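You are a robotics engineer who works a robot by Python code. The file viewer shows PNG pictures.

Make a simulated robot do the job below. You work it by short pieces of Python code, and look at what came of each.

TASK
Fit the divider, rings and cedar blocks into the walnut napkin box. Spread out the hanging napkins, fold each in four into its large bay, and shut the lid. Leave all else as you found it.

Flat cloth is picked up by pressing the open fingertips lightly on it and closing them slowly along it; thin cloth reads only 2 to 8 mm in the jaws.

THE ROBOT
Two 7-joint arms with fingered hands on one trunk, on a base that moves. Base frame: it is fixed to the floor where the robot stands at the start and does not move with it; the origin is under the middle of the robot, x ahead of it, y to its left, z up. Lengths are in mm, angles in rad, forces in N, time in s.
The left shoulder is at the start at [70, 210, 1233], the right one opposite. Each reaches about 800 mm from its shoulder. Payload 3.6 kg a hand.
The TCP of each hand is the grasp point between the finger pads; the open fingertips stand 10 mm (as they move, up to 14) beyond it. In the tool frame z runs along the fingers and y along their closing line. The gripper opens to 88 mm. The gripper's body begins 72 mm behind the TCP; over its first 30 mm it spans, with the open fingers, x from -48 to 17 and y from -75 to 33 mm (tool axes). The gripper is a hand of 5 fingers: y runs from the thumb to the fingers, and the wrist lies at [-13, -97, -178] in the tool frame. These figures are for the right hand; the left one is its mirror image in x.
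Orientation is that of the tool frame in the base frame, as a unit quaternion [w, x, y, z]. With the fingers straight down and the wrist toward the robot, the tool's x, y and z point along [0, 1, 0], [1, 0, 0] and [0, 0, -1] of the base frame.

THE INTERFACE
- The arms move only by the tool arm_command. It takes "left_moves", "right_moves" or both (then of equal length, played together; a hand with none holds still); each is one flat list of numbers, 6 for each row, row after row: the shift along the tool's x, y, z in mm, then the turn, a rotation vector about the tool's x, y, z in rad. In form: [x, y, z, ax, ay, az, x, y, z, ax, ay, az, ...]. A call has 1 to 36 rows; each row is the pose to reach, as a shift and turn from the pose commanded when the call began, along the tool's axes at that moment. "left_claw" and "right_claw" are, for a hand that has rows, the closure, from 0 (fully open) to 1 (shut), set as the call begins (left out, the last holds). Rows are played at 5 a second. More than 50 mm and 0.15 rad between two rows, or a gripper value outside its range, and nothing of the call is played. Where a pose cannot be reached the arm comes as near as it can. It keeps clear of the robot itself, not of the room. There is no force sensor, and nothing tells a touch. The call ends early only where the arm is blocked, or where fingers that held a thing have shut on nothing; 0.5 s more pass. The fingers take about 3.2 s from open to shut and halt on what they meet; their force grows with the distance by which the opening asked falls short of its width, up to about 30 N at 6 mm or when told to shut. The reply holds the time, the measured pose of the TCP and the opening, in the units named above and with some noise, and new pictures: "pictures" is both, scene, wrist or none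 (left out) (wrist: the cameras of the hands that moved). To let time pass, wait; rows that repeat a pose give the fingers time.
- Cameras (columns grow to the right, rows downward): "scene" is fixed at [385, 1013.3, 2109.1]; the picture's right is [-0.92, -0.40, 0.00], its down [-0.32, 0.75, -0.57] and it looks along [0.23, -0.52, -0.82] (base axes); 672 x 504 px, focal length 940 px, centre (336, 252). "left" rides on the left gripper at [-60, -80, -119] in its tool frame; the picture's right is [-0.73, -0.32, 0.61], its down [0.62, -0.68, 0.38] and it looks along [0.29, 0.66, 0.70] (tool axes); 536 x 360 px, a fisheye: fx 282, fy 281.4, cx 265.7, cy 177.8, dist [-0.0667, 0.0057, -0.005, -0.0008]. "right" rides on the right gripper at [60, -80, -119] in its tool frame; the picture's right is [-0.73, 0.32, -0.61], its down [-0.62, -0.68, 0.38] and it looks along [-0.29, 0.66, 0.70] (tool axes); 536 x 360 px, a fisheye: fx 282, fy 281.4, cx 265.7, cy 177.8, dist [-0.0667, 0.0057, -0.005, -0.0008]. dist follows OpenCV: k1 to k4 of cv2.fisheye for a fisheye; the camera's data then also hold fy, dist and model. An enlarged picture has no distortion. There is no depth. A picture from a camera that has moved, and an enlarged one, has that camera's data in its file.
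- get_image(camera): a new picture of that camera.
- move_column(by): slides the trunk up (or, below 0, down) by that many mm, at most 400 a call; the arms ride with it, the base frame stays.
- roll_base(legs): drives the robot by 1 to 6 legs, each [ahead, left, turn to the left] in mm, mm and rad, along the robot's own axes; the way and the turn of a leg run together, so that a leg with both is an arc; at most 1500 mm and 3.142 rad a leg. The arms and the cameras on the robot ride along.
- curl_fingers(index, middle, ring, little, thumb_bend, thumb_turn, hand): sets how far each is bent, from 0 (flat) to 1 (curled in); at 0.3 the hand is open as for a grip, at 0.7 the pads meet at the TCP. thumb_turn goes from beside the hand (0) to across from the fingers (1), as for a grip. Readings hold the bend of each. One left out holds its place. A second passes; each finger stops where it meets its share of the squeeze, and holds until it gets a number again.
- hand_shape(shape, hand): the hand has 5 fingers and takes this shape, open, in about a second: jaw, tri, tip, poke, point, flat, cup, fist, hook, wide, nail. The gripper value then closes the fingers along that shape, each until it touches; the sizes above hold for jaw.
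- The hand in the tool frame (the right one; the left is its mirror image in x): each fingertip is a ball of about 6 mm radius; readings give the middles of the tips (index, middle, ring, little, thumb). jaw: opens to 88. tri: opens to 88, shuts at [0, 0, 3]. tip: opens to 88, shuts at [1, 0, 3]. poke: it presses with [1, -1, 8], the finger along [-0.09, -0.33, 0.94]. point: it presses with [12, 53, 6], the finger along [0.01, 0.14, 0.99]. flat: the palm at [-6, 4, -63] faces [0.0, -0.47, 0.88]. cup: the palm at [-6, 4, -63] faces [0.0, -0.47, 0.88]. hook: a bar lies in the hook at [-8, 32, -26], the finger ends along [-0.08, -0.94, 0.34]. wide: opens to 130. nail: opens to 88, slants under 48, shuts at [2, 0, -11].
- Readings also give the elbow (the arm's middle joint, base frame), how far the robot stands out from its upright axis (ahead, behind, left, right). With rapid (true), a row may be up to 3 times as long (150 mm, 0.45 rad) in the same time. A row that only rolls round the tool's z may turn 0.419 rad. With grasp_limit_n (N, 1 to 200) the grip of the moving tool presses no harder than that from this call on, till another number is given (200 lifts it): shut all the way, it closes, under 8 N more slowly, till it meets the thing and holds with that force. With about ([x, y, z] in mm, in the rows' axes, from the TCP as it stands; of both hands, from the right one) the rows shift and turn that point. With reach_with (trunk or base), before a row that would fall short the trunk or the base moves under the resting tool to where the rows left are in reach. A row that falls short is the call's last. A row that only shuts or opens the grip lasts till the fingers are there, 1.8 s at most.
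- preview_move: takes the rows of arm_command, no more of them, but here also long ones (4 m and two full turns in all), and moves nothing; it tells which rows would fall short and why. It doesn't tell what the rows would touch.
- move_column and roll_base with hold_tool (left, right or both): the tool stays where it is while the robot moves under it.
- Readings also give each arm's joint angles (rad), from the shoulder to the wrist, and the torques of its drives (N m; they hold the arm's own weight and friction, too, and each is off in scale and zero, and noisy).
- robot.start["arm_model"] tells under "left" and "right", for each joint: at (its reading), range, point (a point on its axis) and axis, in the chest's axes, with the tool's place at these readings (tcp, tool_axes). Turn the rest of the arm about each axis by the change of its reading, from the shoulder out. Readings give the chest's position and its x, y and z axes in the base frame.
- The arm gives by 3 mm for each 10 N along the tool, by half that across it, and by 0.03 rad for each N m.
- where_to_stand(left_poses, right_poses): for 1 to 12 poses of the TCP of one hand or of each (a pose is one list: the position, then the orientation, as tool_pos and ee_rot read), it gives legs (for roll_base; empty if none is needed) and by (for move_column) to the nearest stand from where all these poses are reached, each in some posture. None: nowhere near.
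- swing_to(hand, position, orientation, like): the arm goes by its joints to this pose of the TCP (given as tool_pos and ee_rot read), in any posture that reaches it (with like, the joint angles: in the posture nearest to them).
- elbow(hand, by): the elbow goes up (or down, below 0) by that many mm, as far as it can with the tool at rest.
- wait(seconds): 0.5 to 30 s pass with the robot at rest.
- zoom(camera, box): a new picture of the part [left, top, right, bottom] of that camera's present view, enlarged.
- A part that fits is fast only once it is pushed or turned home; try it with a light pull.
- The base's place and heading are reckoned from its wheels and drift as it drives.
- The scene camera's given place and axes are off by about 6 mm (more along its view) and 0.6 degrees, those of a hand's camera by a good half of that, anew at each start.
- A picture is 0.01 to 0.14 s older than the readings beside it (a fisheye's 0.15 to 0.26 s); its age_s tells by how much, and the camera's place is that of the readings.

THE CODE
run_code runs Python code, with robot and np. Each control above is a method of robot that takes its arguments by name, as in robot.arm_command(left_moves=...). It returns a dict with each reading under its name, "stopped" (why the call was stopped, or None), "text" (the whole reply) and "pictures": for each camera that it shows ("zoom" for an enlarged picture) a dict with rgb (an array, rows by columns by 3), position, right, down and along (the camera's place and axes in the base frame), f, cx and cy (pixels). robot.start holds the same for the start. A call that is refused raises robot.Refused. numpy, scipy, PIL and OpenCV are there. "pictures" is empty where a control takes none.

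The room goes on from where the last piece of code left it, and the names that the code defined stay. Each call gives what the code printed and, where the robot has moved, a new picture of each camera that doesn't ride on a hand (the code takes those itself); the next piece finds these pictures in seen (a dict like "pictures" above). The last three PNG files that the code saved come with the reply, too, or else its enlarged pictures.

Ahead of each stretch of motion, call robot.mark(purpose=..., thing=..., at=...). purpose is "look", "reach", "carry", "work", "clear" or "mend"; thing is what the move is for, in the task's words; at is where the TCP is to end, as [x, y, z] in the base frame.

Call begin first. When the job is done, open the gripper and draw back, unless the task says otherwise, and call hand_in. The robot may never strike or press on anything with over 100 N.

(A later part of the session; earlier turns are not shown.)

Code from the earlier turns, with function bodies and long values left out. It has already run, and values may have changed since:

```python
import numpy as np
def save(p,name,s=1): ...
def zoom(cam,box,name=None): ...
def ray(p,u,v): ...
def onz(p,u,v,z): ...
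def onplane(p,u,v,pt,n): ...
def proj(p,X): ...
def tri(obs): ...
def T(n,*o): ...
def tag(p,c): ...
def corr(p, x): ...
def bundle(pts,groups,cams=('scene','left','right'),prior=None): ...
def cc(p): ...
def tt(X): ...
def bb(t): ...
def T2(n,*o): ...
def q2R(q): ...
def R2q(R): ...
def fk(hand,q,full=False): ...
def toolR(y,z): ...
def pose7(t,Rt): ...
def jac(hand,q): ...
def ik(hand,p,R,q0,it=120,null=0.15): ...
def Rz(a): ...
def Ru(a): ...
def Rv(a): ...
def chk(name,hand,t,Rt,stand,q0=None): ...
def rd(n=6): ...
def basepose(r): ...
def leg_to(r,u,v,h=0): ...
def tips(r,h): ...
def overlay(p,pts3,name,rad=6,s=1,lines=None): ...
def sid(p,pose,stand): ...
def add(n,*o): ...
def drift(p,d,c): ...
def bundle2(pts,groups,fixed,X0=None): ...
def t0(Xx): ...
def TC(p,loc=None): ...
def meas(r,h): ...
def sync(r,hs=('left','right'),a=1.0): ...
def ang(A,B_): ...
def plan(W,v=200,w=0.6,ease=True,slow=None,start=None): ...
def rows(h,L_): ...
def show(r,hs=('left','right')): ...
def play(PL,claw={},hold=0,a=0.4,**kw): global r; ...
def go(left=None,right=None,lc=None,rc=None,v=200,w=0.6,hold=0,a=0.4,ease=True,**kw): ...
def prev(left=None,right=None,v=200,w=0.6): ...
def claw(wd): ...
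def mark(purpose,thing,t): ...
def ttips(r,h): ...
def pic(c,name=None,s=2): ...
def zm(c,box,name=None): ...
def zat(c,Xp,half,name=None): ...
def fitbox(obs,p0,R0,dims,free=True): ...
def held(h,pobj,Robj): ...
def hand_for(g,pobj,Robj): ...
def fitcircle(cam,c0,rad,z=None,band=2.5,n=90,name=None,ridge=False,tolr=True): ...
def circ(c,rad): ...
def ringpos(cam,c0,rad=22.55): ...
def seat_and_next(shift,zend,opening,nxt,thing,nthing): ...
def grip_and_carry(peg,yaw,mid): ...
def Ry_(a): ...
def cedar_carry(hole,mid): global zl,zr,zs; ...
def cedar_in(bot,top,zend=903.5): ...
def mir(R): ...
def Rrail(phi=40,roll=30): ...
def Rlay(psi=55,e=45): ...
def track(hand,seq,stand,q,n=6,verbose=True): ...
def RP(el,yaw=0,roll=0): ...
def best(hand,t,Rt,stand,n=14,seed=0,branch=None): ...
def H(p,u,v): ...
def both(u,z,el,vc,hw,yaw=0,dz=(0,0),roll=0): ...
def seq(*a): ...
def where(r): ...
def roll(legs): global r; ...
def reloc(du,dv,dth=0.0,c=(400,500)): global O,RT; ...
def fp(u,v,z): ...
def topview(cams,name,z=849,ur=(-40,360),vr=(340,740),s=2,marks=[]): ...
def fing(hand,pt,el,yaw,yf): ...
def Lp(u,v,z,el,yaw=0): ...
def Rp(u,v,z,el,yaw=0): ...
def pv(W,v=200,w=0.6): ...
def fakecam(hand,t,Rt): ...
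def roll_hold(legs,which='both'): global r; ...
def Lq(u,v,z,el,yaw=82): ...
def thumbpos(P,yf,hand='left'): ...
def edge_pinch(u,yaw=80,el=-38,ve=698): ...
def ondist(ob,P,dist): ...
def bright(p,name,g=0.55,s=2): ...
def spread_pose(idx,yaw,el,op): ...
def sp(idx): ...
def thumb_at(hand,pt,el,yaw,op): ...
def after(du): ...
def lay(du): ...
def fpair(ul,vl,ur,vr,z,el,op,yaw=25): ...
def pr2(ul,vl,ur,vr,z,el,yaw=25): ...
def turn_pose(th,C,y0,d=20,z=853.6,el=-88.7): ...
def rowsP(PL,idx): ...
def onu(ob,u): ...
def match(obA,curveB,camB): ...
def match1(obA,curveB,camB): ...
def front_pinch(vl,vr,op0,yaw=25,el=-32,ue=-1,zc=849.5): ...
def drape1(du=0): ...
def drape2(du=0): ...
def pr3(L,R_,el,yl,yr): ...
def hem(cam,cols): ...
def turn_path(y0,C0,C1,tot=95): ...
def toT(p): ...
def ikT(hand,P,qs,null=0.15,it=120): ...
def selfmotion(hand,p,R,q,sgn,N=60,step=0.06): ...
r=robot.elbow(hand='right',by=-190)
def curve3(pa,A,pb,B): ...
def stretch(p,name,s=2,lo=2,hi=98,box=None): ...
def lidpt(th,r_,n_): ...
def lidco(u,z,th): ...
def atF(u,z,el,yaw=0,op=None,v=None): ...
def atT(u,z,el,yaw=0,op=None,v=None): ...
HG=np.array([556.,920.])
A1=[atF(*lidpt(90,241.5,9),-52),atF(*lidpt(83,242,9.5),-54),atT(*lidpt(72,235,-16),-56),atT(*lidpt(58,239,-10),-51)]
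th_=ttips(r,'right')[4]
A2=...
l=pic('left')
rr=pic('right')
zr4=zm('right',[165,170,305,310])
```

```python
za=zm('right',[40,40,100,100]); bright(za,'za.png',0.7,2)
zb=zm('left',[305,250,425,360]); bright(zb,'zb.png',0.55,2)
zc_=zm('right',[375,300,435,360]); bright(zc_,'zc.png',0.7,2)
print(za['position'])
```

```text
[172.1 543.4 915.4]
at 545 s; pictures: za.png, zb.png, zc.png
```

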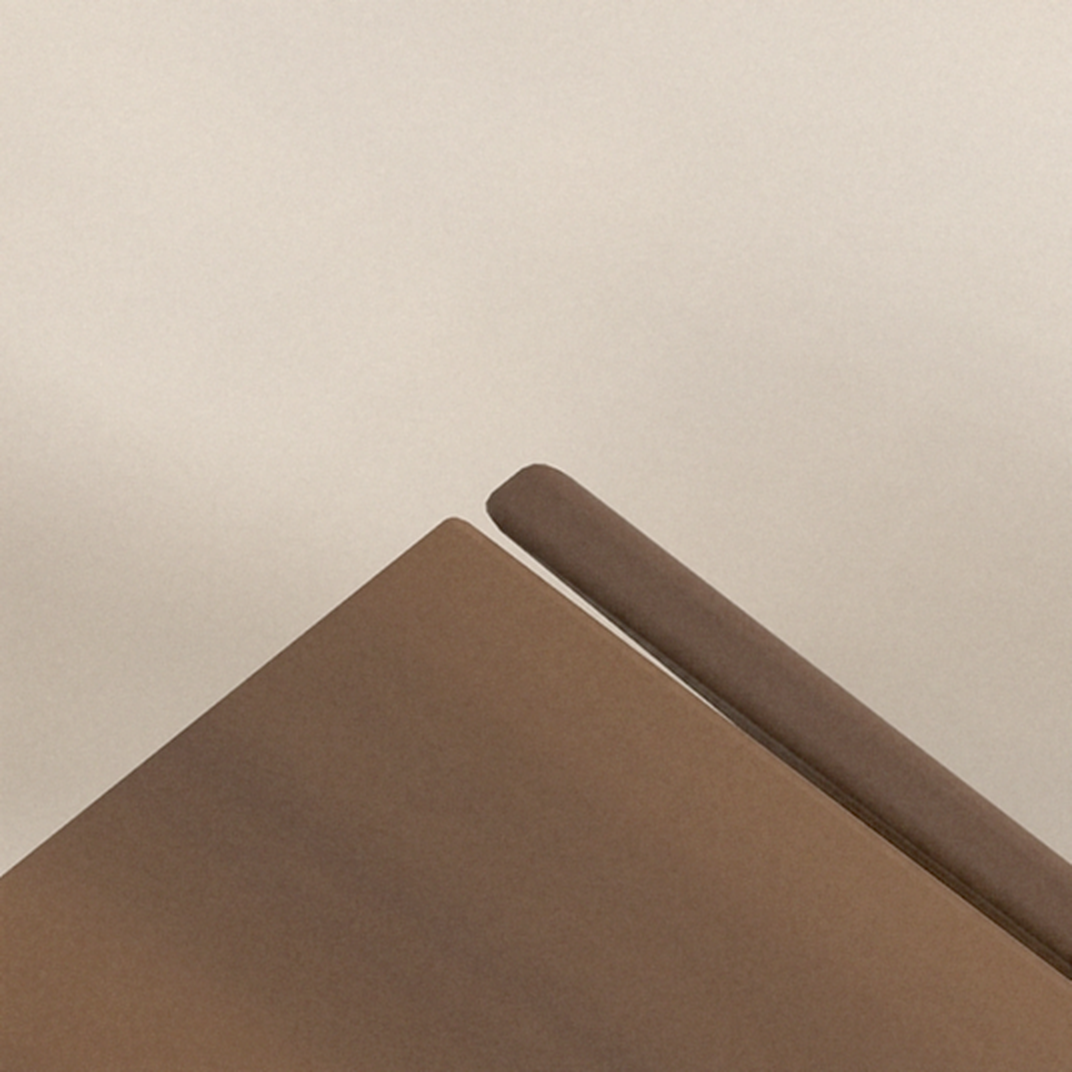

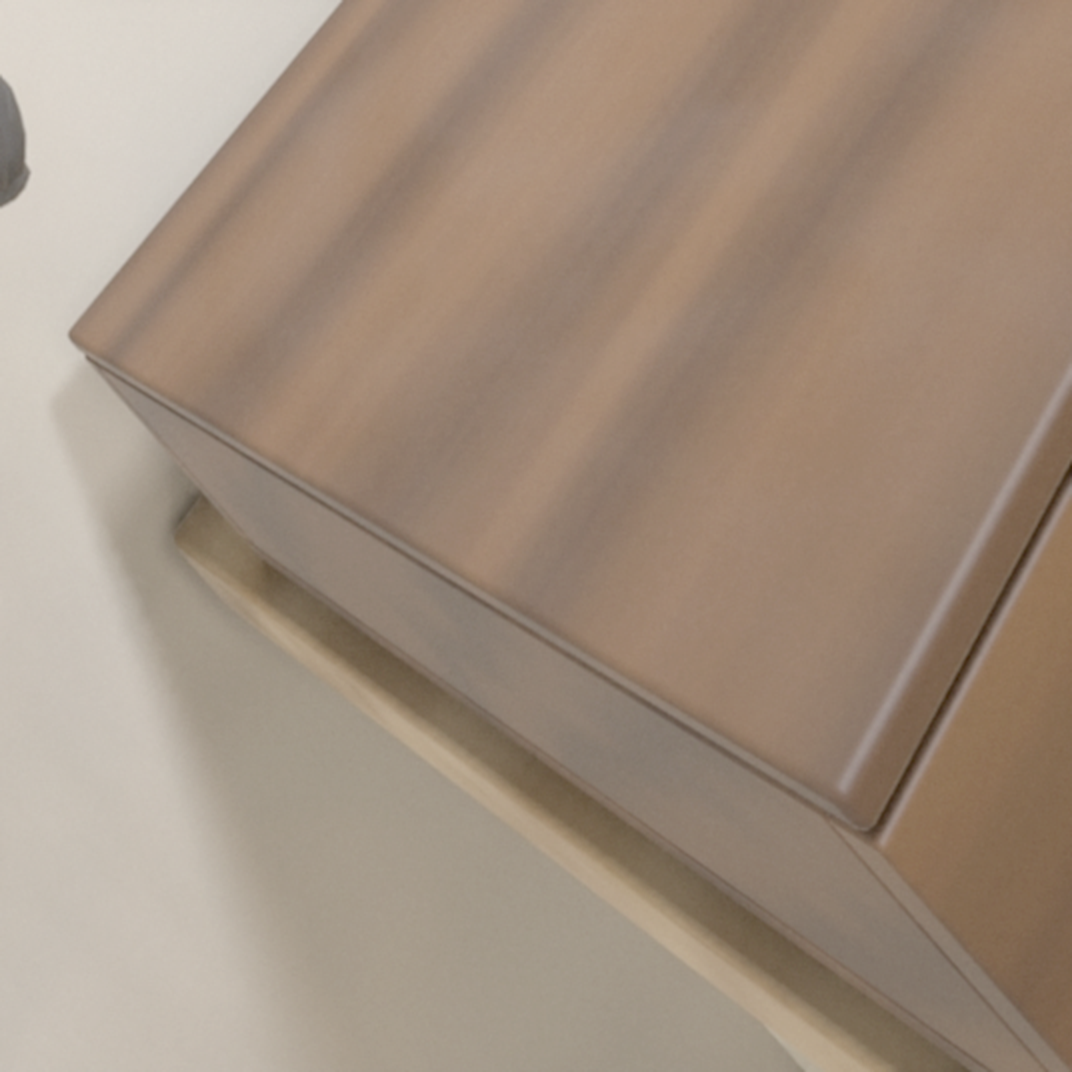

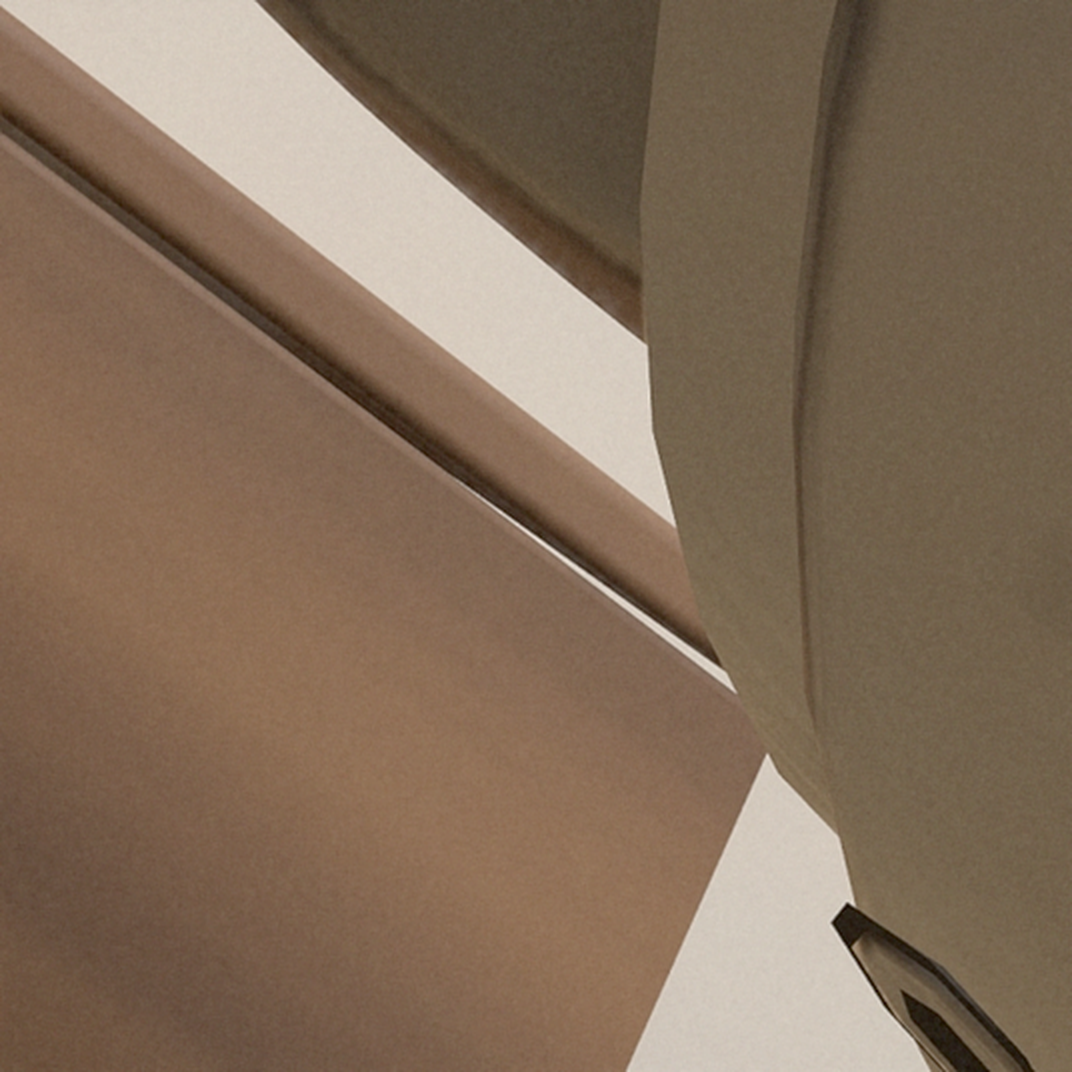

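```python
f=lambda p,u,v: onplane(p,u/2,v/2,[331.5,0,0],[1,0,0]).round(2)
print('rim',f(za,500,545),'lid under',f(za,505,530),'lid top',f(za,585,485))
print('rim',f(zc_,720,683),'lid under',f(zc_,722,668),'lid top',f(zc_,670,523))
zd=zm('left',[305,285,345,325]); bright(zd,'zd.png',0.6,2); ze=zm('left',[392,320,432,360]); bright(ze,'ze.png',0.6,2)
```

```text
rim [331.5 687.7 919.1] lid under [331.5 688.4 920.3] lid top [331.5 687.2 927.1]
rim [331.5 317.2 920.3] lid under [331.5 317.6 921.4] lid top [331.5 328.6 928.3]
at 545 s; pictures: zd.png, ze.png
```

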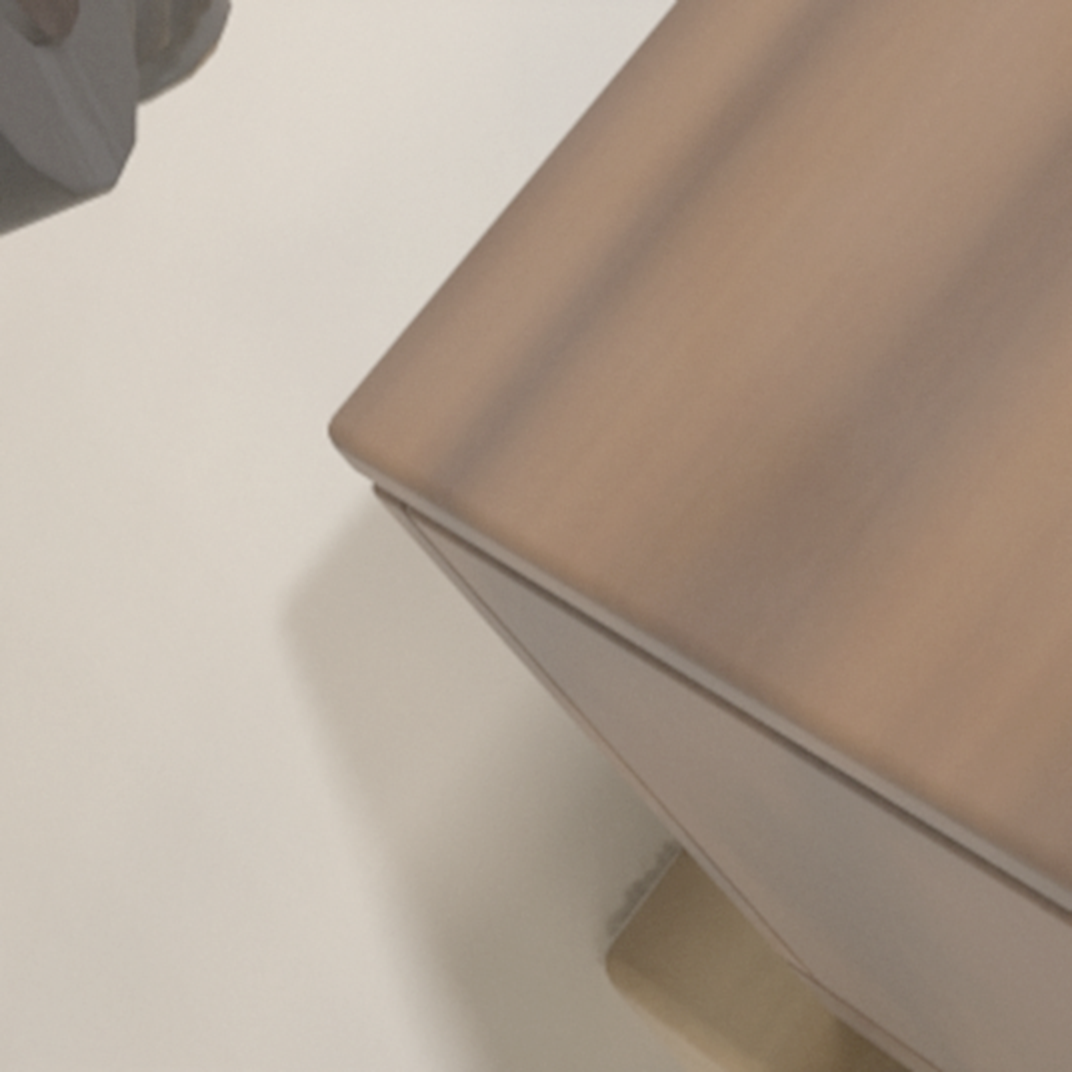

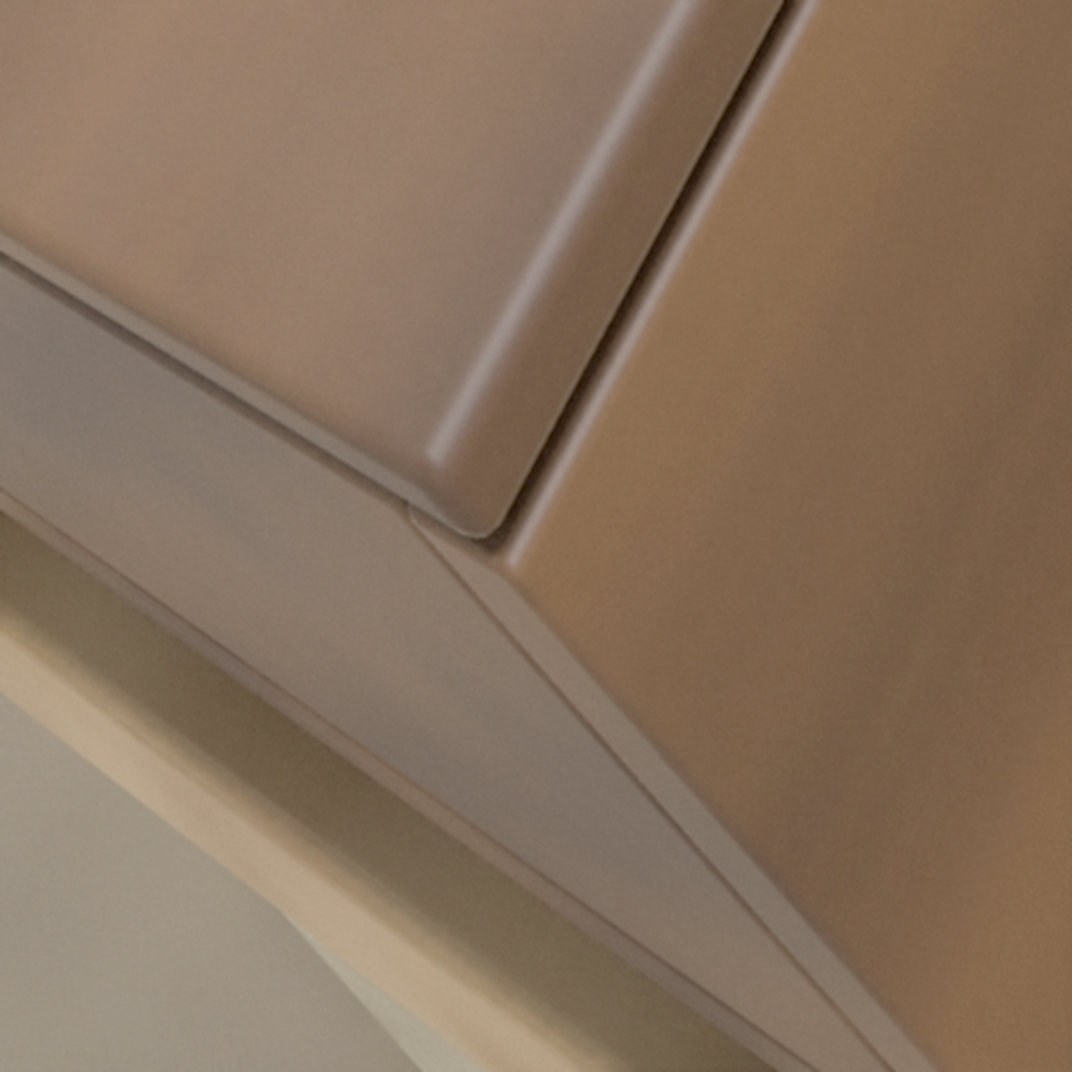

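```python
W=dict(left=[Lq(285,722,1098,-45,35),Lq(240,728,1090,-44,33),Lq(190,735,1080,-42,30)],right=[Rp(288,504,926,-31,10),Rp(235,488,965,-35,14),Rp(185,465,1020,-40,18)])
print(pv(W))
mark('clear','lid',[185,465,1020])
go(**W,lc=0,rc=0,v=[60,110,110],hold=2,a=0.5)
l=pic('left'); rr=pic('right'); bright(l,'l.png',0.75); bright(rr,'r.png',0.75)
```

```text
(8, ['left hand would fall short: row 7, 8 (row 7: joint 4 at its end (1 is at the shoulder); short by 7.0 mm and 0.017 rad; the last pose is in reach with the trunk moved by 5'])
t 549.0 stopped: None chest z 1234.5
  left [ 200.7  732.8 1081.7] off [10.7 -2.2  1.7] [ 0.1  0.6 -0.9] w 80.7 q [-0.31, 1.17, -0.01, 2.51, 0.11, -0.37, 0.96]
  right [ 187.4  466.6 1016.4] off [ 2.4  1.6 -3.6] [ 0.4 -0.1 -0.4] w 82.3 q [0.67, 0.97, -1.49, 2.48, -0.79, -1.2, 1.57]
at 549 s; pictures: scene, l.png, r.png
```

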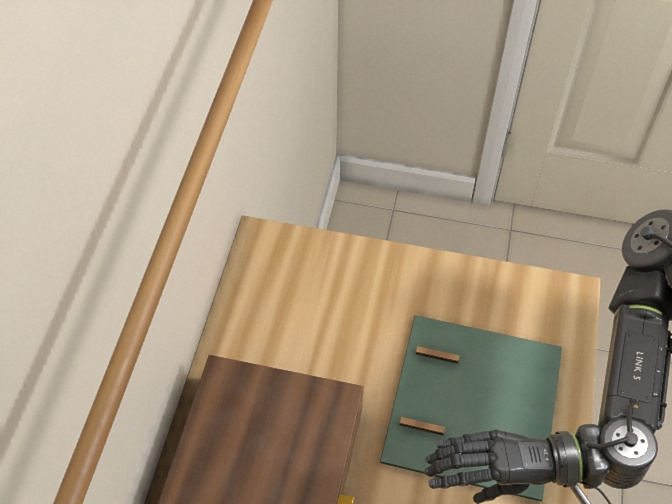

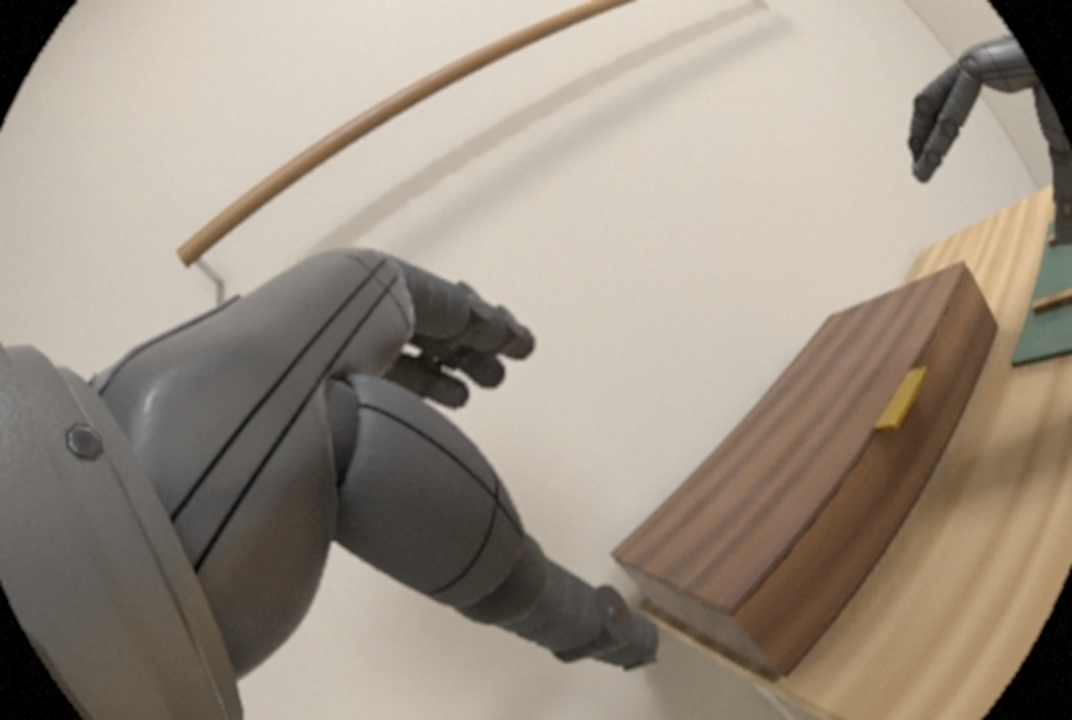

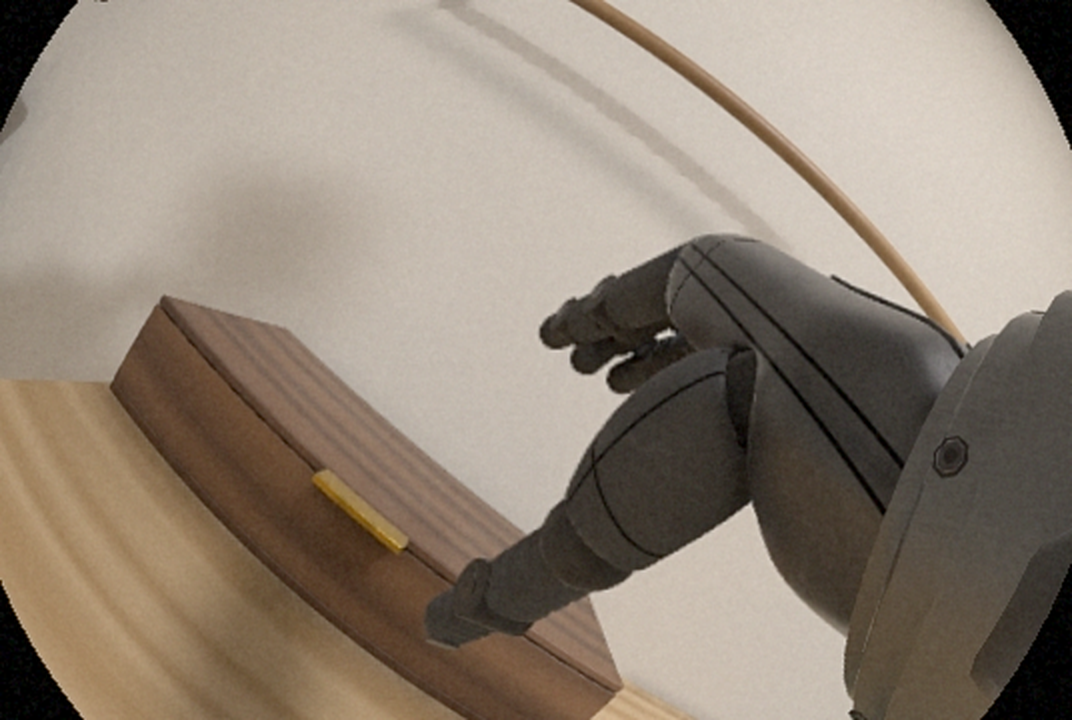

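Request:
hand_in()

```text
Handed in.
```

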